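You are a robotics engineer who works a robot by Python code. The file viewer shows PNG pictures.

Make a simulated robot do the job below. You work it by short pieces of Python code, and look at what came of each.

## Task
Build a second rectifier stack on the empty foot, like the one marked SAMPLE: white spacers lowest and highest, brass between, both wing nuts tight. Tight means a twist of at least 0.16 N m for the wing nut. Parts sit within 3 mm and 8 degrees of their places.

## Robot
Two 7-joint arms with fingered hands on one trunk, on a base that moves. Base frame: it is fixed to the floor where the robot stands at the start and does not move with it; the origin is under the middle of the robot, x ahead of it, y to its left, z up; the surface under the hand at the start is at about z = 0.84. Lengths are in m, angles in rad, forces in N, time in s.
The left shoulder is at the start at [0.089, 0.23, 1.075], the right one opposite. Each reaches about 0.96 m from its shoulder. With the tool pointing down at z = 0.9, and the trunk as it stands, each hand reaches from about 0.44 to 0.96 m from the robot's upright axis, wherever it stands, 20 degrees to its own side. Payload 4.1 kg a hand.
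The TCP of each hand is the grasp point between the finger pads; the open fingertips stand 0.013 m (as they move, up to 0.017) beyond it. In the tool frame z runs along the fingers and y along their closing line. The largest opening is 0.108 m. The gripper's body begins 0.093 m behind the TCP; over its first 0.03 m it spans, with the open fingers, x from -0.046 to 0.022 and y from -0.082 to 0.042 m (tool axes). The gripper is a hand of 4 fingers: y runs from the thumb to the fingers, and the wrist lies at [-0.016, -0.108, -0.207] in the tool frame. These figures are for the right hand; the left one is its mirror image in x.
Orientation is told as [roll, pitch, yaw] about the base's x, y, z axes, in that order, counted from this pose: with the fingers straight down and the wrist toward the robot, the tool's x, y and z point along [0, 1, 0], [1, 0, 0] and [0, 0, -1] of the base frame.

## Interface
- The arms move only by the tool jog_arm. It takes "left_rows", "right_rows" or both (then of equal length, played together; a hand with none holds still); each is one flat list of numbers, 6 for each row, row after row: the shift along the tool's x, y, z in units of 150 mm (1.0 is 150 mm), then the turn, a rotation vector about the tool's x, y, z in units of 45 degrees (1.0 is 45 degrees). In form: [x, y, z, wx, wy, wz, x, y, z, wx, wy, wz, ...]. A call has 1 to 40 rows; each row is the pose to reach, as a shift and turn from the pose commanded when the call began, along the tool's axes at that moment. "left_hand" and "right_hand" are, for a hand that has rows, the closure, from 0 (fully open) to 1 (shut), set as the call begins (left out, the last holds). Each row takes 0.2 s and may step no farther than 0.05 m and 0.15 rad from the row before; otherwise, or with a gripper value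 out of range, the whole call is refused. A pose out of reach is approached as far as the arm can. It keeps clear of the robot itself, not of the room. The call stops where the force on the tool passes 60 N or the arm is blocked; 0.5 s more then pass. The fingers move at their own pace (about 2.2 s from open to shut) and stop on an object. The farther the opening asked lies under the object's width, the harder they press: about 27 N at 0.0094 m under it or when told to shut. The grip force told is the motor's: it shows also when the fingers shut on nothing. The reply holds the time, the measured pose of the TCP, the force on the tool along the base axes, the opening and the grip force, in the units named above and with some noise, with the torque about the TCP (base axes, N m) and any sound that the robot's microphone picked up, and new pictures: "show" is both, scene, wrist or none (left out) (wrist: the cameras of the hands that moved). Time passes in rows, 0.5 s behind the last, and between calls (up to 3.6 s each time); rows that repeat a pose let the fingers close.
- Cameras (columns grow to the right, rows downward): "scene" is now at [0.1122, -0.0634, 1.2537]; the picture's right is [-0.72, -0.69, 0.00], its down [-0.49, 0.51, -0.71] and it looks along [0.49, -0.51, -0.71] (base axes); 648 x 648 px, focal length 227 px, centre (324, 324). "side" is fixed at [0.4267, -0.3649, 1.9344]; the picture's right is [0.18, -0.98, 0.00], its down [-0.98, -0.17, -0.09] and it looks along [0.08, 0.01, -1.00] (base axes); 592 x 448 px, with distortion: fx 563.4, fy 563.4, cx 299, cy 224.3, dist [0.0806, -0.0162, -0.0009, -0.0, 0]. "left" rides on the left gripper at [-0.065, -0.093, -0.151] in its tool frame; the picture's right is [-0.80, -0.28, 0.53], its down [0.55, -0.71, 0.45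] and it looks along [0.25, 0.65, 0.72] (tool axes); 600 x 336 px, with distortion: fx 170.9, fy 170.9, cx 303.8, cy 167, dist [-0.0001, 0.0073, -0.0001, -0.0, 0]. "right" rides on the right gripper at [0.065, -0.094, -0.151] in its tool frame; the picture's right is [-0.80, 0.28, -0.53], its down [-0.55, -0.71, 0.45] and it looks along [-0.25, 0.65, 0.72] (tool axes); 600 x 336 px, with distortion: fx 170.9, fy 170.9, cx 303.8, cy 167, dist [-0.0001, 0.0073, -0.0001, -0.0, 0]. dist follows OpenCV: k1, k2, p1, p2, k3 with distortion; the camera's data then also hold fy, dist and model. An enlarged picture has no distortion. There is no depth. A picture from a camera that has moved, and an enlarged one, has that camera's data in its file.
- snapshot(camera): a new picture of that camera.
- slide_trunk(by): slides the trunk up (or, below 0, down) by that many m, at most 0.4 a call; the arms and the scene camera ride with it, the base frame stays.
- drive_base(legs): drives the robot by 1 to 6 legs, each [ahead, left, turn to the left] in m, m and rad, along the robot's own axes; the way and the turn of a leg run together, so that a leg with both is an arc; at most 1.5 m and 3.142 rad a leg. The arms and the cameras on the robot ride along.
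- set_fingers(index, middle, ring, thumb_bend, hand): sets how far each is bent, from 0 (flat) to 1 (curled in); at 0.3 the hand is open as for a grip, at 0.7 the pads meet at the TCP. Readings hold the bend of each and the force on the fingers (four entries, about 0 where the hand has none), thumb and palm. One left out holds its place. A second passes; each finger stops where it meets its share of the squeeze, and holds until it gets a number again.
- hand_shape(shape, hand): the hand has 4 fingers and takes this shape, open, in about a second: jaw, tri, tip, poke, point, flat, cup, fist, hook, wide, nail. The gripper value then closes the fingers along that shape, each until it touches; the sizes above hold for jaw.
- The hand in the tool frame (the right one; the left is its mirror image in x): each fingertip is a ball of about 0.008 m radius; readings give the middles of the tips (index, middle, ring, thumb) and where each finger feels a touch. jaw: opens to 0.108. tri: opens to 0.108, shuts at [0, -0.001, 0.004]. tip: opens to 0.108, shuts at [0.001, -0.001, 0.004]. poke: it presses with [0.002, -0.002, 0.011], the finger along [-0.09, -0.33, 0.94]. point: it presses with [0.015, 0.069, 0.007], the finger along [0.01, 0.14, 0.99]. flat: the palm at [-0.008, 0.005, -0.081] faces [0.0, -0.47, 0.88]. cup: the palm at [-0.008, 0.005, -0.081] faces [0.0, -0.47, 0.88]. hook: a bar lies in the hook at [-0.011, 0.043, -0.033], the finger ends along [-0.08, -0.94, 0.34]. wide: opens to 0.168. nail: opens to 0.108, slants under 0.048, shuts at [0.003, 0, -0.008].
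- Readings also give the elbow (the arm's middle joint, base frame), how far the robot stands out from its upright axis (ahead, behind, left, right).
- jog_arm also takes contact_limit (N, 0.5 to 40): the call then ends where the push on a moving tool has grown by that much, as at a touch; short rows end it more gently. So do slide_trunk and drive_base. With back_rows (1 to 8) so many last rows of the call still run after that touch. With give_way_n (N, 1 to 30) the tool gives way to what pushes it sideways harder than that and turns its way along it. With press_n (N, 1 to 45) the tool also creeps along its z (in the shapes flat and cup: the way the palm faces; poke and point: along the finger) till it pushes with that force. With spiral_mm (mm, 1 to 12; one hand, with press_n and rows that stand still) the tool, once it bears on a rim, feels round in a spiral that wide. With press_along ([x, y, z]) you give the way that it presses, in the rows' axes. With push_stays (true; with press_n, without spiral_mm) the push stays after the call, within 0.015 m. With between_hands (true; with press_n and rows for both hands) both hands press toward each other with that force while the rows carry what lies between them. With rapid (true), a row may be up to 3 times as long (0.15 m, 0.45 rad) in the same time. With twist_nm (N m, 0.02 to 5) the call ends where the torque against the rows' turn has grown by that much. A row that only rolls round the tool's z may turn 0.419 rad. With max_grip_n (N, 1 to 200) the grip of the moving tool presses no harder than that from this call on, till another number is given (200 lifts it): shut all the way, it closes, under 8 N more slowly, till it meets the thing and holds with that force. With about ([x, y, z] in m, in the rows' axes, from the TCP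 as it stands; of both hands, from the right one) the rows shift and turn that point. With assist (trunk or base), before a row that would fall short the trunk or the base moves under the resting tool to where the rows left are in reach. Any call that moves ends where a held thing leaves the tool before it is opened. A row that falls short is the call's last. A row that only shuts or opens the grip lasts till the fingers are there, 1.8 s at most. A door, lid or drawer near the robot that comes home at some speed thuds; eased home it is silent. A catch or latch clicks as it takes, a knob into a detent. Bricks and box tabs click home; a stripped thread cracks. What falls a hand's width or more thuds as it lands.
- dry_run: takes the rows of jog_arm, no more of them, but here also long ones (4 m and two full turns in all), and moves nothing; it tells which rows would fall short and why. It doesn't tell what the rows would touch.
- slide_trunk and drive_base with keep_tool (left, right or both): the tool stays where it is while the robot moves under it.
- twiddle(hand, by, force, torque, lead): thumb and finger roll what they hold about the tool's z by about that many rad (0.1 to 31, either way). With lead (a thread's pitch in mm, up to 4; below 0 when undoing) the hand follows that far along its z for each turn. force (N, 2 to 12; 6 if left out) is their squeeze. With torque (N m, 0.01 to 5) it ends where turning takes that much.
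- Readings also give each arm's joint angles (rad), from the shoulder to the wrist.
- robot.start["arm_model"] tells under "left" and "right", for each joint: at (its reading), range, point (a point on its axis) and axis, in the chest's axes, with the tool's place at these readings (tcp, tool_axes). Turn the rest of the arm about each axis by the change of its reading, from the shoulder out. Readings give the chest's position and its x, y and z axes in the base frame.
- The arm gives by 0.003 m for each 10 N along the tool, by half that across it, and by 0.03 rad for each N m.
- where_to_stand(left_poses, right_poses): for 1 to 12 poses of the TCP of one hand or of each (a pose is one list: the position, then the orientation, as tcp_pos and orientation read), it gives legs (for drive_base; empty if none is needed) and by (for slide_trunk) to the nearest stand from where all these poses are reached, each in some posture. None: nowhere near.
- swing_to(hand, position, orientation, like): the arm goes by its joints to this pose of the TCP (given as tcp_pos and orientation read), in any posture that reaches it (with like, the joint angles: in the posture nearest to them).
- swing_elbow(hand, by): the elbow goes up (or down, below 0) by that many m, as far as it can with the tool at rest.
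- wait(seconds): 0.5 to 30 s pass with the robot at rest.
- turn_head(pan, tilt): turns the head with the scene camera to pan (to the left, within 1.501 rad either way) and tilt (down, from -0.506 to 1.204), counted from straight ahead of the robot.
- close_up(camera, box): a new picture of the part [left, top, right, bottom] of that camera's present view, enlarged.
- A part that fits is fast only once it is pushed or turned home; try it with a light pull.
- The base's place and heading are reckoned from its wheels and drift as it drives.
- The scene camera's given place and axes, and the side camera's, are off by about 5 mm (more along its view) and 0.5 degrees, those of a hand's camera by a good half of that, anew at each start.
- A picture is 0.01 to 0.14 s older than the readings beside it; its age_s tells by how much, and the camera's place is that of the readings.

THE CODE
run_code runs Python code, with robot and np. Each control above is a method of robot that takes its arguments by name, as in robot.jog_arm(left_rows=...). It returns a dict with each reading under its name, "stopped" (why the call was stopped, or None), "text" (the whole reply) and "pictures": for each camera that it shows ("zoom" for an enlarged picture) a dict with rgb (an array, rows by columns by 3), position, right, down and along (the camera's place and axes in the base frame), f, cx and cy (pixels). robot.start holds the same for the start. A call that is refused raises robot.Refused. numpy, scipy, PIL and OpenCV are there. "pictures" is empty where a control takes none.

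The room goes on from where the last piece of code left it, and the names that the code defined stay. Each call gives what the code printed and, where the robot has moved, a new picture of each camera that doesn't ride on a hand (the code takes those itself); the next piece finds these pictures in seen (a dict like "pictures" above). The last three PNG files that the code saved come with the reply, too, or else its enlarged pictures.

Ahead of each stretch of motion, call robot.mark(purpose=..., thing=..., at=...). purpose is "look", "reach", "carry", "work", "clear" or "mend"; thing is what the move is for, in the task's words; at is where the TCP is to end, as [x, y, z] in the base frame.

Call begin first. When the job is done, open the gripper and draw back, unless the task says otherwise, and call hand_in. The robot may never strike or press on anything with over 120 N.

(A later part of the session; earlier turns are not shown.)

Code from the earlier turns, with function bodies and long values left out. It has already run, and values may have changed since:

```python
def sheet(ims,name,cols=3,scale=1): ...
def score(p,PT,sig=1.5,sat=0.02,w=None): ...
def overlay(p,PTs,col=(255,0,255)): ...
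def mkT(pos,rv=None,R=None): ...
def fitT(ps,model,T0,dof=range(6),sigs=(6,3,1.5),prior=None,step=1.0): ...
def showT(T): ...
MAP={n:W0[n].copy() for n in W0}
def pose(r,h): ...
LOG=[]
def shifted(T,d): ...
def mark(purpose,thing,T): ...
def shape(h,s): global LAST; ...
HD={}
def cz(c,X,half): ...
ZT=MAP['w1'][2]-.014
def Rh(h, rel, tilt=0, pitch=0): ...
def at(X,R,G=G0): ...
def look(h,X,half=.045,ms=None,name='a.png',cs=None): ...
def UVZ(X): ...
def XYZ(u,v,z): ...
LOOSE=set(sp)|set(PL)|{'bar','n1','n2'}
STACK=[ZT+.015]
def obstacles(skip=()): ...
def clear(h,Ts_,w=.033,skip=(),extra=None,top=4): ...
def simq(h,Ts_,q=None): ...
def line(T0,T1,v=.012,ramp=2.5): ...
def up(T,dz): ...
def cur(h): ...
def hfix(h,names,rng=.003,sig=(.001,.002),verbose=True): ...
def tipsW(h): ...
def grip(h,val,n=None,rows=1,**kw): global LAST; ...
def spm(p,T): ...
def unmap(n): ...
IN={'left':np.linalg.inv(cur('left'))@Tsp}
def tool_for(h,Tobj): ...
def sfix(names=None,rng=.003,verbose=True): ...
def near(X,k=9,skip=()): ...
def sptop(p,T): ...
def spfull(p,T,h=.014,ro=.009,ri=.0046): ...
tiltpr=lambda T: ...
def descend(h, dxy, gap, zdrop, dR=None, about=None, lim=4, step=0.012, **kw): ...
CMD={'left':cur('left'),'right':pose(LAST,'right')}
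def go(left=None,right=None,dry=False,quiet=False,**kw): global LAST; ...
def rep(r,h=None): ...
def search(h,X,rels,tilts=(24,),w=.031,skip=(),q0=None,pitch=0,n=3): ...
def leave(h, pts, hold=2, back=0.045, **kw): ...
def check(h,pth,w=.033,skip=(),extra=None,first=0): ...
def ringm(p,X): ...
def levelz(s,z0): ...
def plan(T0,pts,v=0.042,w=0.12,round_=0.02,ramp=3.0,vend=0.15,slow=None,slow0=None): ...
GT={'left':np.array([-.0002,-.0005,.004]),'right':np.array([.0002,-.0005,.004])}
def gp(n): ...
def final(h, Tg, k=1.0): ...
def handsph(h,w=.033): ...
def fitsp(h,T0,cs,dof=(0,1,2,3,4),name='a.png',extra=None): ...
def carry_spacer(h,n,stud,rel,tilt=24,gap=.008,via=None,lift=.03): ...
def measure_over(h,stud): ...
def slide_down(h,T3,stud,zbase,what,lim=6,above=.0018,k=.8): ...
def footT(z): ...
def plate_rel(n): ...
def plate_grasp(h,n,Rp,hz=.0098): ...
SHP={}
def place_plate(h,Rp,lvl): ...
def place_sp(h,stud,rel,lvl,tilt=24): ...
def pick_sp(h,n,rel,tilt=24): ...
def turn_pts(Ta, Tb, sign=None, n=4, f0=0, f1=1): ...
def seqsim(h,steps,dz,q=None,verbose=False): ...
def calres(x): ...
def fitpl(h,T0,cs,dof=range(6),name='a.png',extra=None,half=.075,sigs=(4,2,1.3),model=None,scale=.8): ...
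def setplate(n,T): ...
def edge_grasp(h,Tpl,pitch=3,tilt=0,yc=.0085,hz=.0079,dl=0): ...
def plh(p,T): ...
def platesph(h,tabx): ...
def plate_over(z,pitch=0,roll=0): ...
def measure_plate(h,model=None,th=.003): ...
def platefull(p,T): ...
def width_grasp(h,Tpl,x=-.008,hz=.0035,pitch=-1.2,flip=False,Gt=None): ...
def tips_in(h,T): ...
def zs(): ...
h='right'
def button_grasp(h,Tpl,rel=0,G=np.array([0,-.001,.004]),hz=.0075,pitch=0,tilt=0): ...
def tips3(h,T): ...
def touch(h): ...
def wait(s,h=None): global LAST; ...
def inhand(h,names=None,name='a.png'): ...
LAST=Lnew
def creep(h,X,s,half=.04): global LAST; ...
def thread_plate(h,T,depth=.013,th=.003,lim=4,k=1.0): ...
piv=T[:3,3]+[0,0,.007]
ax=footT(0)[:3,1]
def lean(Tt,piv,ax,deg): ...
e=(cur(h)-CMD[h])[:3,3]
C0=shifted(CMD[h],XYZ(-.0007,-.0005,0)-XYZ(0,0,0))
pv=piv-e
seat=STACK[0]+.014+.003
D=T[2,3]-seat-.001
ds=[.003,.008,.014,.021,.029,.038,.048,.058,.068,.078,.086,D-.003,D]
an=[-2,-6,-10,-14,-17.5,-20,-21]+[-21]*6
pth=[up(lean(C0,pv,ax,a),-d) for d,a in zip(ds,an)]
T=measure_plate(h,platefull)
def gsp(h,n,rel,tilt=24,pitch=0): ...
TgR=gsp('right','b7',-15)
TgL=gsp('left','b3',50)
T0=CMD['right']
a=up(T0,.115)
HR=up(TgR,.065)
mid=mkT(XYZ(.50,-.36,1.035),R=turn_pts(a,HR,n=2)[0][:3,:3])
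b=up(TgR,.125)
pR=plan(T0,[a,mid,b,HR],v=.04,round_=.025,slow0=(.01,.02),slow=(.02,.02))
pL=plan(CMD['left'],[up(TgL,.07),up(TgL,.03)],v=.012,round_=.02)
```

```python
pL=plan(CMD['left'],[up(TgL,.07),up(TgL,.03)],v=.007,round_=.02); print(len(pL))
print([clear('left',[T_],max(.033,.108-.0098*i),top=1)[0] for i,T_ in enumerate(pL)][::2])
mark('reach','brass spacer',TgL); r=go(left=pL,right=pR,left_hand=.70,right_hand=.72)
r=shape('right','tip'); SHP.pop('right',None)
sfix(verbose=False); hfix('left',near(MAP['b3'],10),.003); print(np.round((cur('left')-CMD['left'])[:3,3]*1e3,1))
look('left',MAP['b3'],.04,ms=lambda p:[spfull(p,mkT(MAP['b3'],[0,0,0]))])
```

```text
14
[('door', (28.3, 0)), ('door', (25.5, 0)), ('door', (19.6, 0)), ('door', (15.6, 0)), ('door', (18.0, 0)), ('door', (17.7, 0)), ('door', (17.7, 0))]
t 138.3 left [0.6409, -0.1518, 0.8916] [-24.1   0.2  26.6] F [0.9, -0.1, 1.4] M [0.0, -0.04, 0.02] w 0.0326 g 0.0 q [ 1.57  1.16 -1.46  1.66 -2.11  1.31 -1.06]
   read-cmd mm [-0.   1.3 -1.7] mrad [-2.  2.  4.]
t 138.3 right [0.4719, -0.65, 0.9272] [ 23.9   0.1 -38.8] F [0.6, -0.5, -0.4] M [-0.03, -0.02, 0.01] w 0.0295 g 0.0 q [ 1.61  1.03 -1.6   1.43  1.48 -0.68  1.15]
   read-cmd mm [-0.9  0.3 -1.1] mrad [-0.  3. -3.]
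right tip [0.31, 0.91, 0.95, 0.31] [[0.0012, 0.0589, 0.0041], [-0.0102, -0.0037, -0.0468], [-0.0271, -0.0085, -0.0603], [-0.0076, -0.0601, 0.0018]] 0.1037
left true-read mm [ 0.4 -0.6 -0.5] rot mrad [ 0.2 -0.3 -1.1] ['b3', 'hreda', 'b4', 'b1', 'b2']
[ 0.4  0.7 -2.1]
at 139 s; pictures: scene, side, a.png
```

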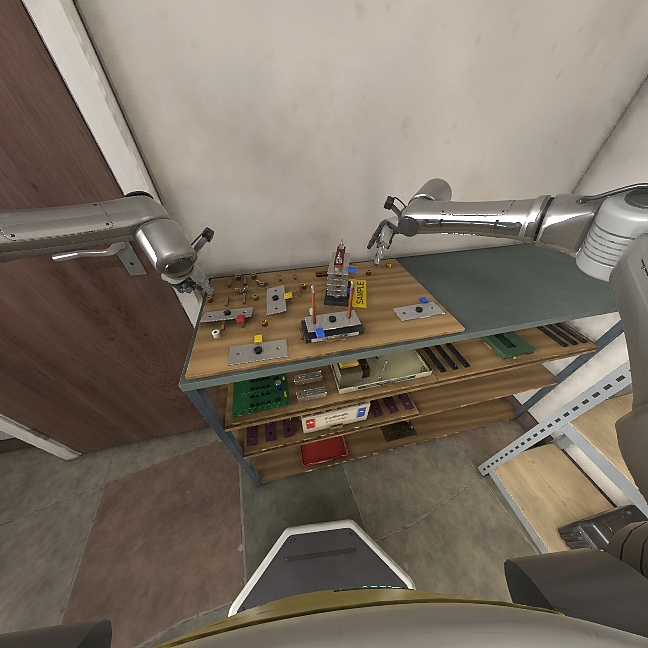

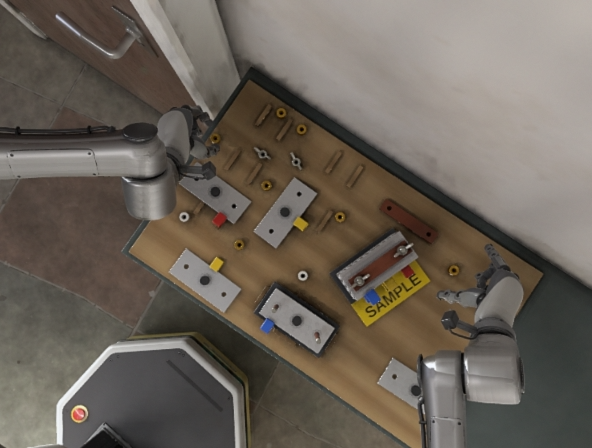

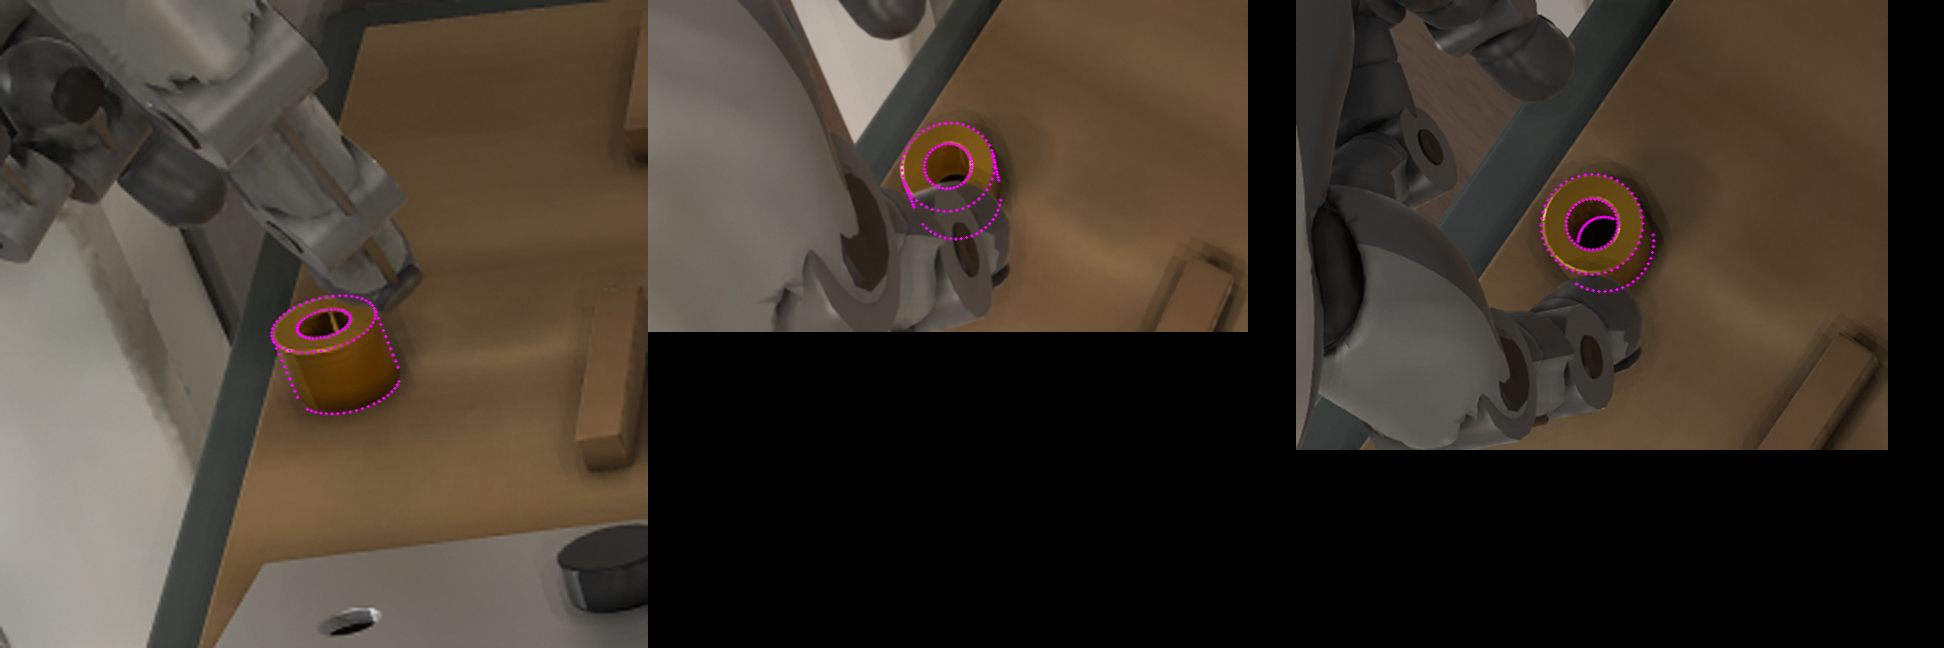

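```python
hfix('right',near(MAP['b7'],8),.003); print(np.round((cur('right')-CMD['right'])[:3,3]*1e3,1))
GR=final('right',TgR,.7); GL=final('left',TgL,.7)
pR=plan(CMD['right'],[up(GR,.03),GR],v=.009,round_=.01); pL=line(CMD['left'],GL,.0045); print(len(pR),len(pL))
mark('reach','brass spacer',GL); r=go(left=pL,right=pR,right_hand=.70)
for hh,n in(('left','b3'),('right','b7')):
    hfix(hh,near(MAP[n],10,[n]),.003); print(hh,np.round(np.linalg.inv(cur(hh))@np.r_[gp(n),1]*1e3,1)[:3]-GT[hh]*1e3); touch(hh)
```

```text
hfix: too few ['b7']
[-0.9  0.3 -1. ]
10 9
t 141.7 left [0.6401, -0.1528, 0.8626] [-24.2   0.3  26.6] F [-1.1, -0.3, 4.4] M [-0.01, 0.15, 0.01] w 0.0326 g 0.1 q [ 1.53  1.14 -1.47  1.66 -2.14  1.28 -1.02]
   read-cmd mm [-0.6  0.8 -2.1] mrad [-5.  3.  4.]
t 141.7 right [0.4728, -0.6524, 0.8645] [ 24.1   0.1 -38.8] F [1.2, -1.0, 3.7] M [0.0, 0.02, -0.01] w 0.0314 g 0.1 q [ 1.52  1.   -1.64  1.43  1.37 -0.58  1.23]
   read-cmd mm [-0.6 -1.9  0.6] mrad [ 3.  0. -4.]
left true-read mm [ 0.5 -0.7  1.6] rot mrad [ 0.3 -0.3 -1.5] ['hreda', 'b1', 'b2']
left [0.7 0.5 0.8]
touch-centre [None, None, None, [6.8, -2.6, 9.2]] [0.0, 0.0, 0.1, 0.0, 3.9, 0.1] [[-0.3, 23.5, 4.0], [9.3, -3.5, -50.4], [27.5, -8.7, -60.3], [1.4, -23.4, 3.1]]
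hfix: too few []
right [ 0.9 -1.3  1.8]
touch-centre [[-5.1, 0.2, 8.2], None, None, [-5.6, -1.1, 11.0]] [0.4, 0.0, 0.0, 0.0, 2.2, 0.0] [[-0.2, 23.3, 4.0], [-9.0, -4.1, -50.1], [-27.1, -8.5, -60.3], [-1.0, -22.0, 1.3]]
at 142 s; pictures: scene, side, 1166_zoom.png, 1167_zoom.png, 1168_zoom.png
```

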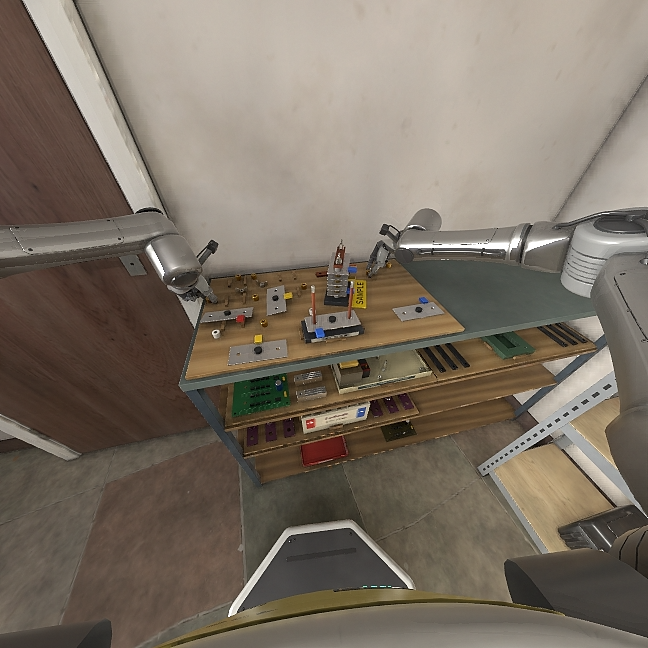

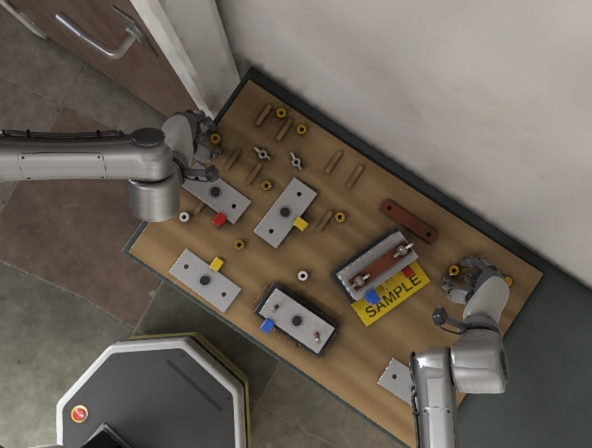

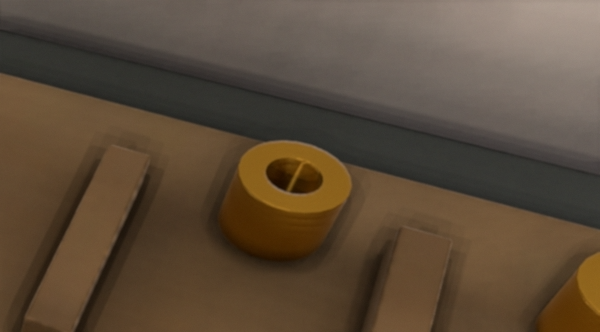

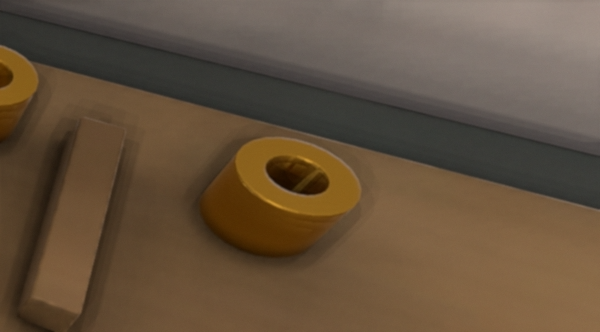

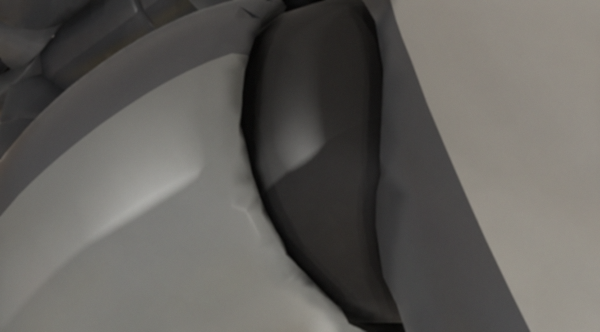

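```python
def grip2(val,n,rows=1):
    global LAST
    r=robot.jog_arm(left_rows=[0.]*6*rows,right_rows=[0.]*6*rows,left_hand=val,right_hand=val,max_grip_n=n); LAST=r; LOG.append({k:v for k,v in r.items() if k!='pictures'}); HD.clear(); rep(r); return r
r=grip2(1.,8)
def took(h,n,cams=None,name='a.png'):
    hfix(h,near(MAP[n],10,[n]),.003,verbose=False); touch(h)
    Tsp=fitsp(h,mkT(MAP[n],[0,0,0]),cams or [h,'side'],dof=(0,1),name=name); IN[h]=np.linalg.inv(cur(h))@Tsp; unmap(n); print(showT(IN[h]))
took('left','b3'); took('right','b7',name='b.png')
```

```text
t 143.6 left [0.6384, -0.1534, 0.8641] [-24.3   0.3  26.6] F [-2.3, 0.1, 4.6] M [-0.05, 0.14, 0.01] w 0.0075 g 8.1 q [ 1.53  1.14 -1.47  1.66 -2.14  1.28 -1.02]
t 143.6 right [0.4722, -0.6524, 0.8649] [ 24.    0.2 -38.6] F [-3.5, 1.1, 6.1] M [0.09, 0.12, 0.0] w 0.0059 g 8.2 q [ 1.53  1.   -1.64  1.42  1.38 -0.59  1.22]
touch-centre [[0.4, -4.9, -0.9], None, None, [1.5, 3.3, 2.8]] [7.9, 0.1, 0.1, 0.0, 12.5, 0.1] [[-1.2, 9.8, 4.9], [8.4, -4.3, -57.0], [27.3, -7.1, -65.8], [1.1, -18.2, 3.6]]
spacer [ 0.6368 -0.1527  0.864   0.      0.      0.    ] 0.61 vs guess [-4.5  2.3  0. ]
[   0.0022   -0.002    -0.0002 -157.9023  -10.3298  114.6473]
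hfix: too few []
touch-centre [[1.2, -5.1, -1.1], None, None, [-1.4, 2.0, 3.5]] [7.7, 0.1, 0.0, 0.0, 12.9, 0.0] [[0.8, 10.2, 6.1], [-8.9, -2.9, -57.5], [-27.4, -6.4, -65.5], [-0.3, -17.6, 4.0]]
spacer [ 0.4755 -0.6455  0.864   0.      0.      0.    ] 0.48 vs guess [2.  3.1 0. ]
[  0.0065  -0.0018   0.0038 160.6853 -14.5405  53.8212]
at 144 s; pictures: scene, side, a.png, b.png
```

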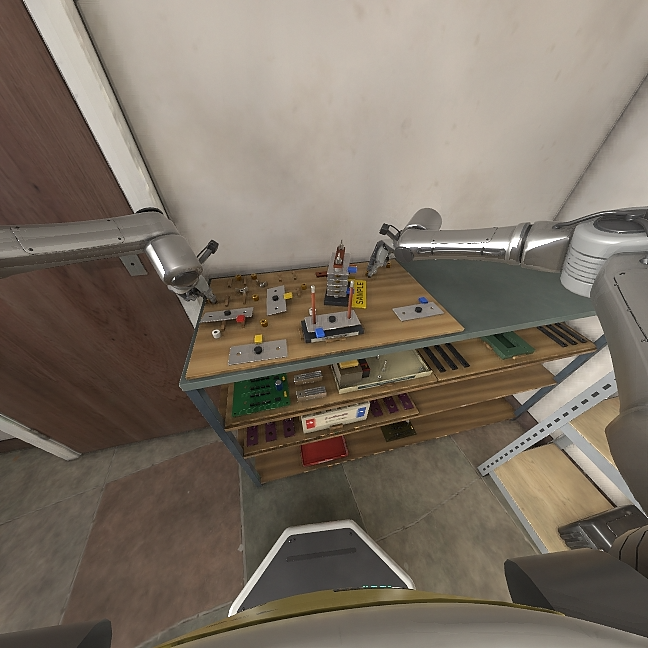

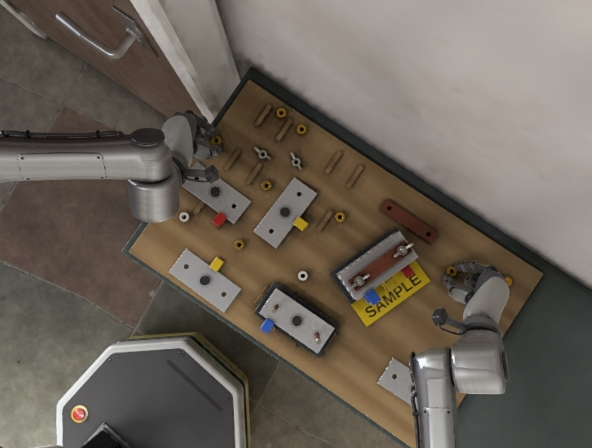

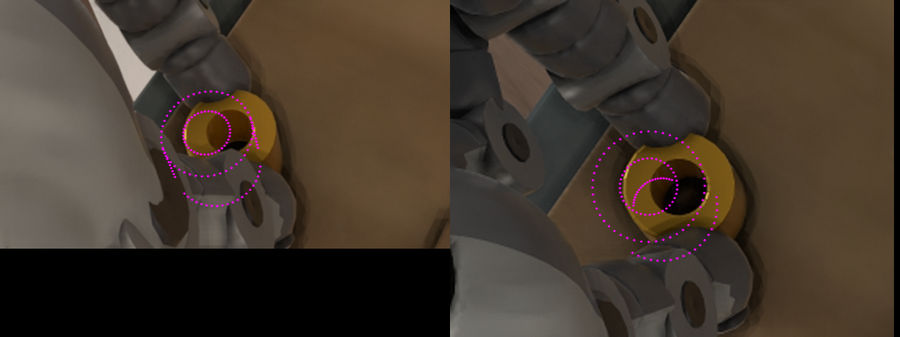

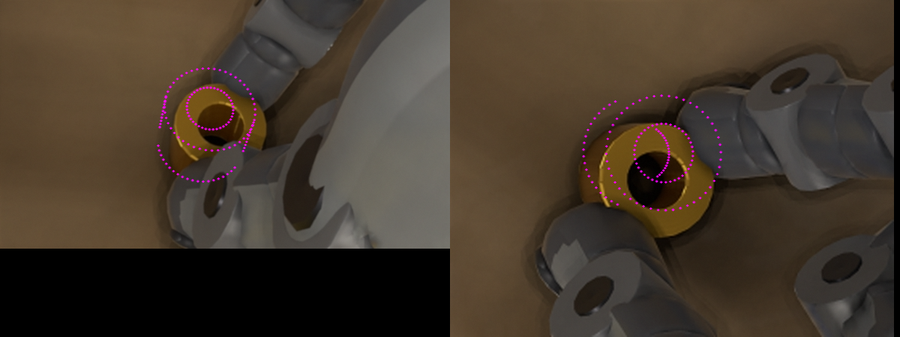

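```python
def fitsp2(h,T0,cs,dof=(0,1,2,3,4),name='a.png',extra=None,rng=.005):
    ps=[cz(c,T0[:3,3]-[0,0,.005],.025) for c in cs]
    g=np.arange(-rng,rng+1e-6,.001); zs=[-.003,-.0015,0,.0015] if 2 in dof else [0]
    cand=sorted([(np.mean([score(p,sptop(p,shifted(T0,[a,b,c])),2.5) for p in ps]),a,b,c) for a in g for b in g for c in zs],reverse=True)[:4]
    best=None
    for _,a,b,c in cand:
        T,s=fitT(ps,sptop,shifted(T0,[a,b,c]),[d for d in dof if d<3],(2.5,1.5))
        if best is None or s>best[1]: best=(T,s)
    T,s=fitT(ps,spfull,best[0],dof,(2,1.2),prior=tiltpr)
    sheet([overlay(p,[spfull(p,T)]+(extra(p) if extra else [])) for p in ps],name,len(ps),.75); print('spacer',showT(T),round(s,2),'vs guess',np.round((T-T0)[:3,3]*1e3,1)); return T
fitsp=fitsp2
def took(h,n,cams=None,name='a.png'):
    hfix(h,near(cur(h)[:3,3],10,[n]),.003,verbose=False); touch(h); m=tipsW(h)[[0,3]].mean(0)
    Tsp=fitsp(h,mkT([m[0],m[1],ZT+.014],[0,0,0]),cams or [h,'side'],dof=(0,1),name=name); IN[h]=np.linalg.inv(cur(h))@Tsp; unmap(n); print(showT(IN[h]),'balls under top',np.round((ZT+.014-tipsW(h)[[0,3],2])*1e3,1))
took('left','b3'); took('right','b7',name='b.png')
```

```text
touch-centre [[0.4, -4.9, -0.9], None, None, [1.5, 3.3, 2.8]] [7.9, 0.1, 0.1, 0.0, 12.5, 0.1] [[-1.2, 9.8, 4.9], [8.4, -4.3, -57.0], [27.3, -7.1, -65.8], [1.1, -18.2, 3.6]]
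spacer [ 0.6377 -0.1573  0.8639  0.      0.      0.    ] 1.34 vs guess [ 1.1 -0.1  0. ]
[  -0.0018   -0.0033    0.0018 -157.9001  -10.3276  114.6488] balls under top [3.1 2.7]
hfix: too few []
touch-centre [[1.2, -5.1, -1.1], None, None, [-1.4, 2.0, 3.5]] [7.7, 0.1, 0.0, 0.0, 12.9, 0.0] [[0.8, 10.2, 6.1], [-8.9, -2.9, -57.5], [-27.4, -6.4, -65.5], [-0.3, -17.6, 4.0]]
spacer [ 0.4711 -0.6451  0.8639  0.      0.      0.    ] 1.02 vs guess [0.4 3.1 0. ]
[  0.0041  -0.0054   0.003  160.6853 -14.5405  53.8212] balls under top [4.3 2.7]
at 144 s; pictures: a.png, b.png
```

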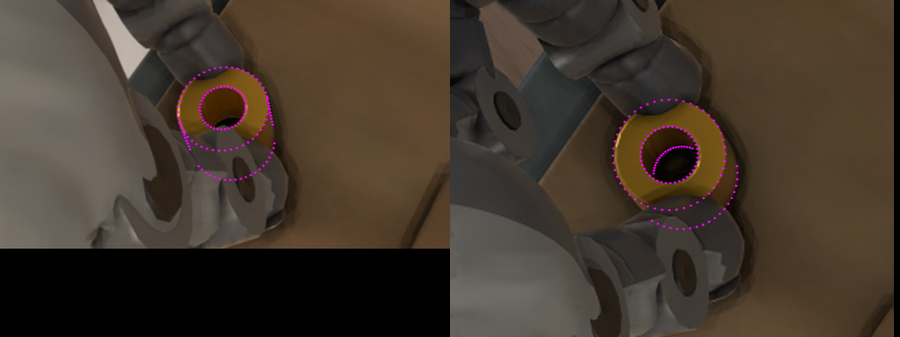

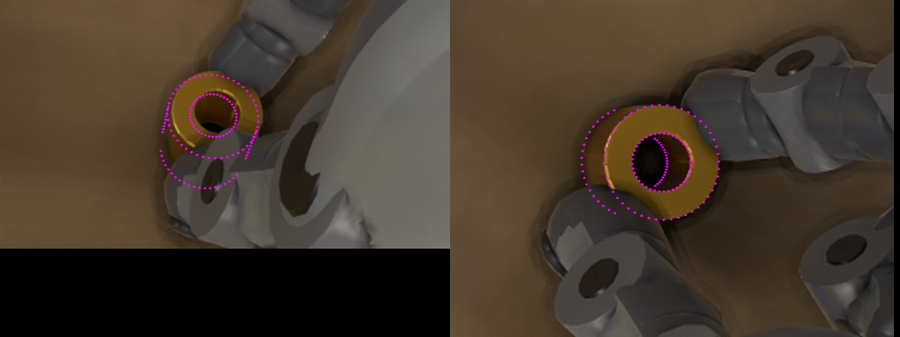

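```python
m=tipsW('right')[[0,3]].mean(0); Tsp=fitsp('right',mkT([m[0],m[1],ZT+.014],[0,0,0]),['right'],dof=(0,1),name='b.png'); IN['right']=np.linalg.inv(cur('right'))@Tsp; print(showT(IN['right']))
pth,Th=carry_spacer('left','b3','sL',-10)
I0=IN['left'].copy(); mark('carry','brass spacer',Th); r=go(left=pth); touch('left'); T3=measure_over('left','sL'); print(showT(I0),showT(IN['left']))
```

```text
spacer [ 0.4716 -0.6462  0.8639  0.      0.      0.    ] 1.23 vs guess [0.8 2.1 0. ]
[  0.0036  -0.0044   0.0027 160.6853 -14.5405  53.8212]
left 20 q [ 1.77  0.96 -1.27  1.89 -1.77  1.11 -1.6 ] margin 0.59(j6) err 0.0000 dq 0.11 elb [0.35 0.29 1.2 ]
    [('sL', (4.5, 32)), ('door', (43.7, 0)), ('ribs', (59.8, 0)), ('table', (65.0, 0)), ('red', (71.9, 0))]
t 148.1 left [0.3516, -0.3301, 1.0095] [-24.2  -0.1 -33.2] F [-0.7, 0.4, 0.1] M [-0.01, -0.04, 0.03] w 0.0075 g 3.2 q [ 1.77  0.97 -1.26  1.89 -1.77  1.11 -1.6 ]
   read-cmd mm [ 1.2  1.  -1.6] mrad [-5.  1.  7.]
touch-centre [[-0.8, -6.3, 1.1], None, None, [-1.7, 6.8, 0.4]] [5.1, 0.1, 0.0, 0.0, 5.1, 0.0] [[0.1, 11.8, 4.5], [9.6, -3.4, -58.9], [27.7, -6.4, -67.1], [1.1, -18.2, 3.6]]
left true-read mm [-0.7 -0.   0.6] rot mrad [-0.3 -0.2  0.5] ['sR', 'sS', 'hy2a', 'b6', 'dy2', 'hredb']
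true-cmd [ 0.5  1.  -1.1] [0.0001, 0.0118, 0.0045] [0.0011, -0.0182, 0.0036]
spacer [  0.3475  -0.3305   1.0095  -0.5727   1.2018 -59.8484] 1.01 vs guess [ 0.7 -0.2  0.3]
bore bottom - stud mm [0.9 1.  7.3]
[  -0.0018   -0.0033    0.0018 -157.9001  -10.3276  114.6488] [  -0.0017   -0.0026    0.0014 -158.6302  -11.779   114.0616]
at 148 s; pictures: scene, side, b.png, a.png
```

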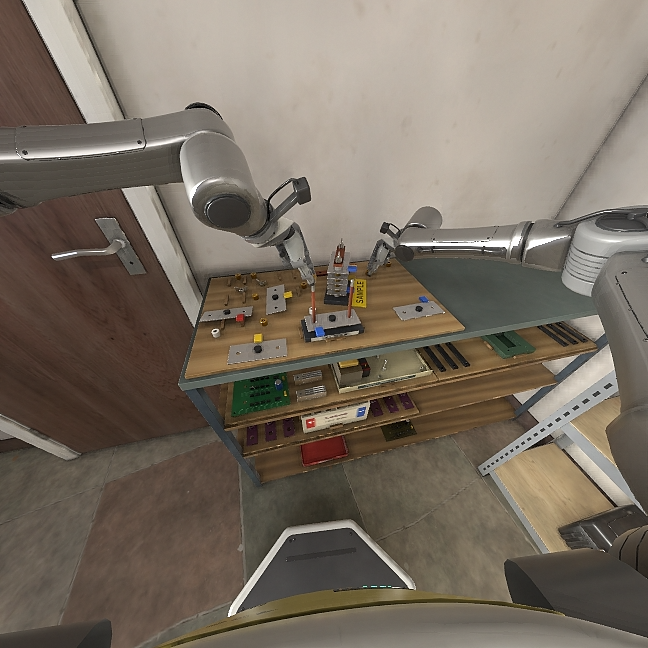

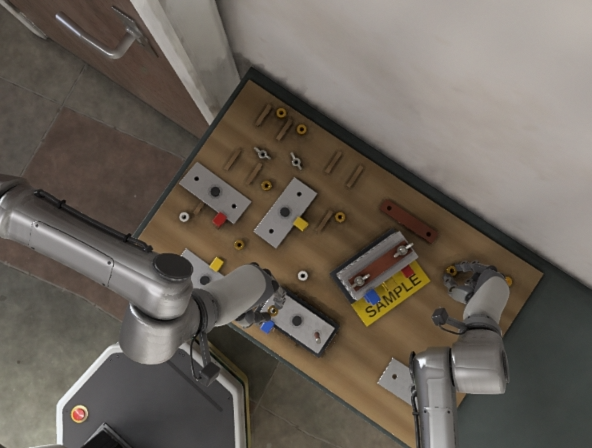

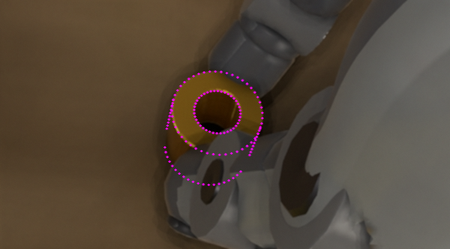

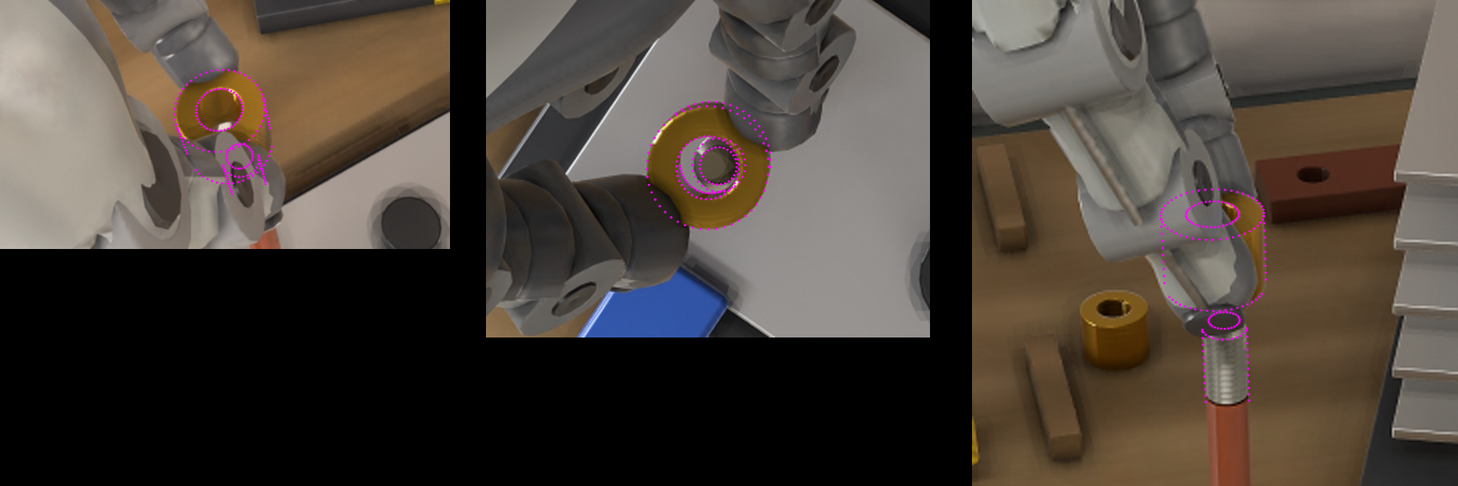

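```python
r,pth=slide_down('left',T3,'sL',STACK[-1],'brass spacer',above=.0045); touch('left')
look('left',np.r_[MAP['sL'][:2],STACK[-1]+.012],.04)
```

```text
t 150.0 left [0.3501, -0.3317, 0.9932] [-24.2  -0.1 -33.2] F [0.3, 0.5, -0.3] M [-0.01, 0.01, 0.01] w 0.0087 g 3.6 q [ 1.74  0.96 -1.27  1.91 -1.81  1.1  -1.57]
  STOPPED stopped in row 6 (right hand): the held thing left the tool; the commanded pose is now the measured one
   read-cmd mm [0. 0. 0.] mrad [0. 0. 0.]
touch-centre [[-1.0, -6.4, 0.6], None, None, [-1.1, 7.3, 0.7]] [4.8, 0.0, 0.1, 0.0, 4.7, 0.1] [[0.1, 11.8, 4.5], [9.6, -3.4, -58.9], [27.7, -6.4, -67.1], [1.1, -18.2, 3.6]]
at 150 s; pictures: scene, side, a.png
```

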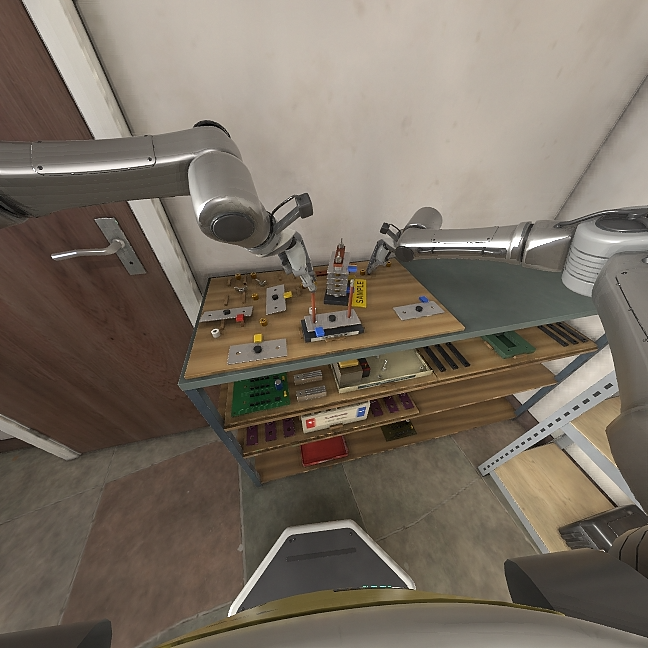

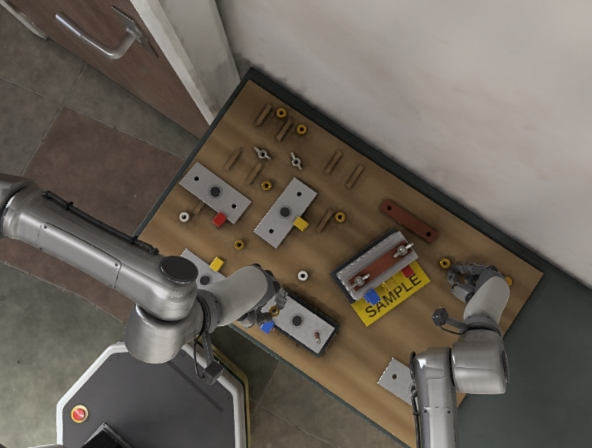

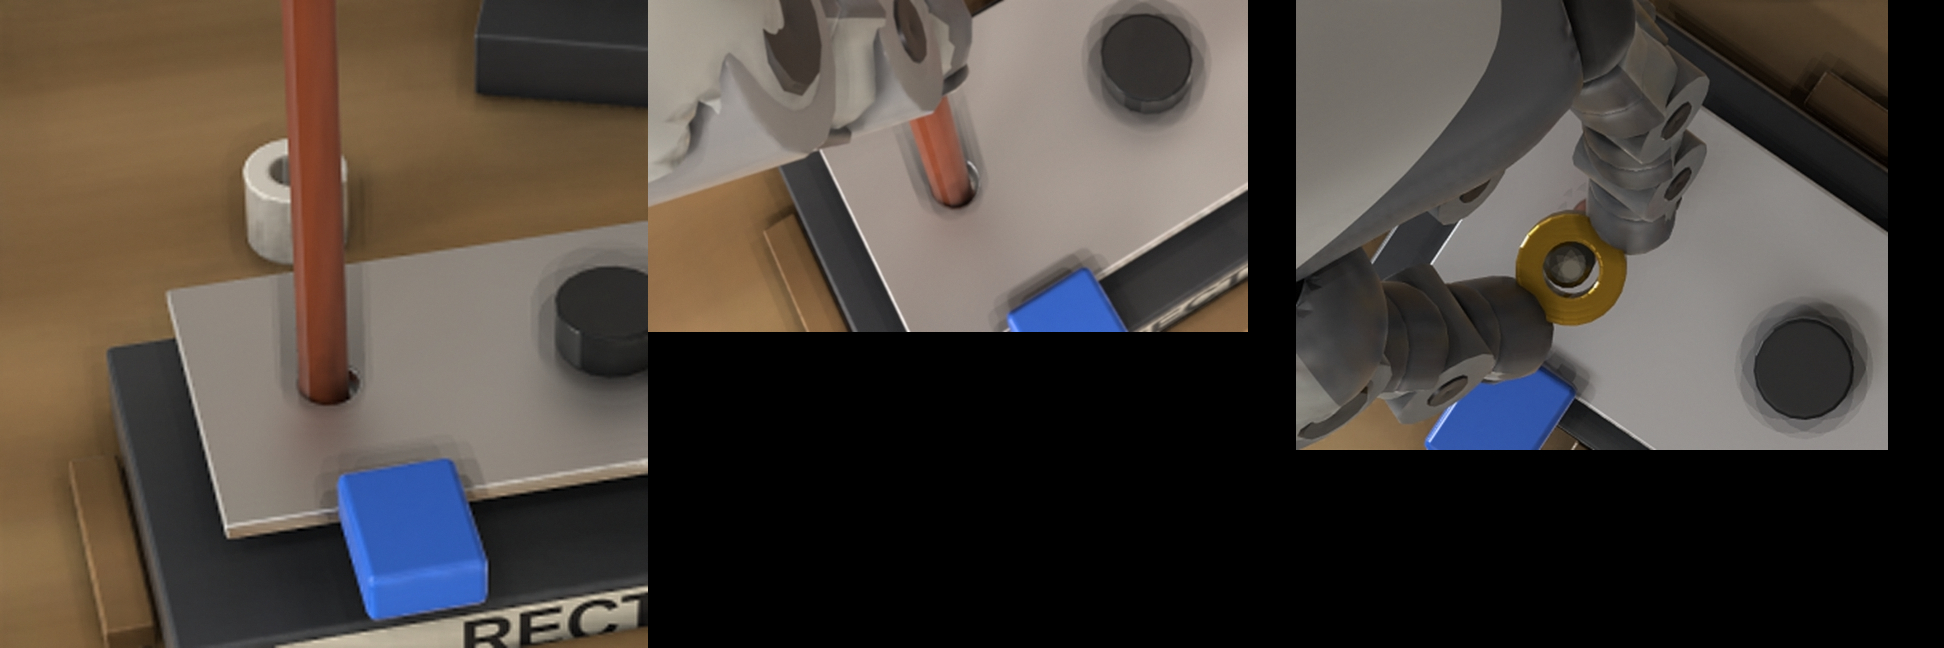

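```python
CMD['right']=pose(LAST,'right')
rest=[T_ for T_ in pth if T_[2,3]<CMD['left'][2,3]-.003]; print(len(rest))
mark('carry','brass spacer',rest[-1]); r=go(left=rest,contact_limit=6); touch('left'); rep(r,'right'); touch('right')
look('left',np.r_[MAP['sL'][:2],STACK[-1]+.012],.04)
sfix(verbose=False); X=XYZ(.70,-.383,ZT+.014); Tb=fitsp('right',mkT(X,[0,0,0]),['side','right','scene'],dof=(0,1),name='b.png',rng=.012); print(UVZ(Tb[:3,3]))
```

```text
9
t 154.9 left [0.3499, -0.33, 0.9009] [-24.1  -0.1 -33.7] F [0.0, -0.2, 0.2] M [-0.01, -0.03, 0.05] w 0.007 g 3.8 q [ 1.61  0.91 -1.33  1.98 -2.02  1.04 -1.46]
   read-cmd mm [ 0.3  1.9 -0.2] mrad [-3. -0. -1.]
touch-centre [[1.9, -4.9, -0.5], None, None, [-0.4, 8.1, 0.4]] [4.8, 0.1, 0.0, 0.1, 4.8, 0.0] [[-2.5, 9.9, 5.0], [9.6, -3.4, -58.9], [27.7, -6.4, -67.1], [1.1, -18.2, 3.6]]
t 154.9 right [0.4729, -0.6523, 0.8637] [ 24.1   0.2 -38.7] F [-0.2, 0.4, 2.2] M [0.02, -0.01, 0.01] w 0.0 g 7.8 q [ 1.53  1.   -1.64  1.43  1.38 -0.59  1.23]
touch-centre [None, None, None, None] [0.1, 0.1, 0.0, 0.1, 0.1, 0.0] [[1.7, 4.0, 4.8], [-8.6, -2.6, -63.5], [-26.5, -4.0, -70.6], [1.4, -7.2, 2.4]]
spacer [ 0.4838 -0.6302  0.8639  0.      0.      0.    ] 1.36 vs guess [-4.   1.3  0. ]
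[[ 0.6958 -0.3834  0.8639]]
at 155 s; pictures: scene, side, a.png, b.png
```

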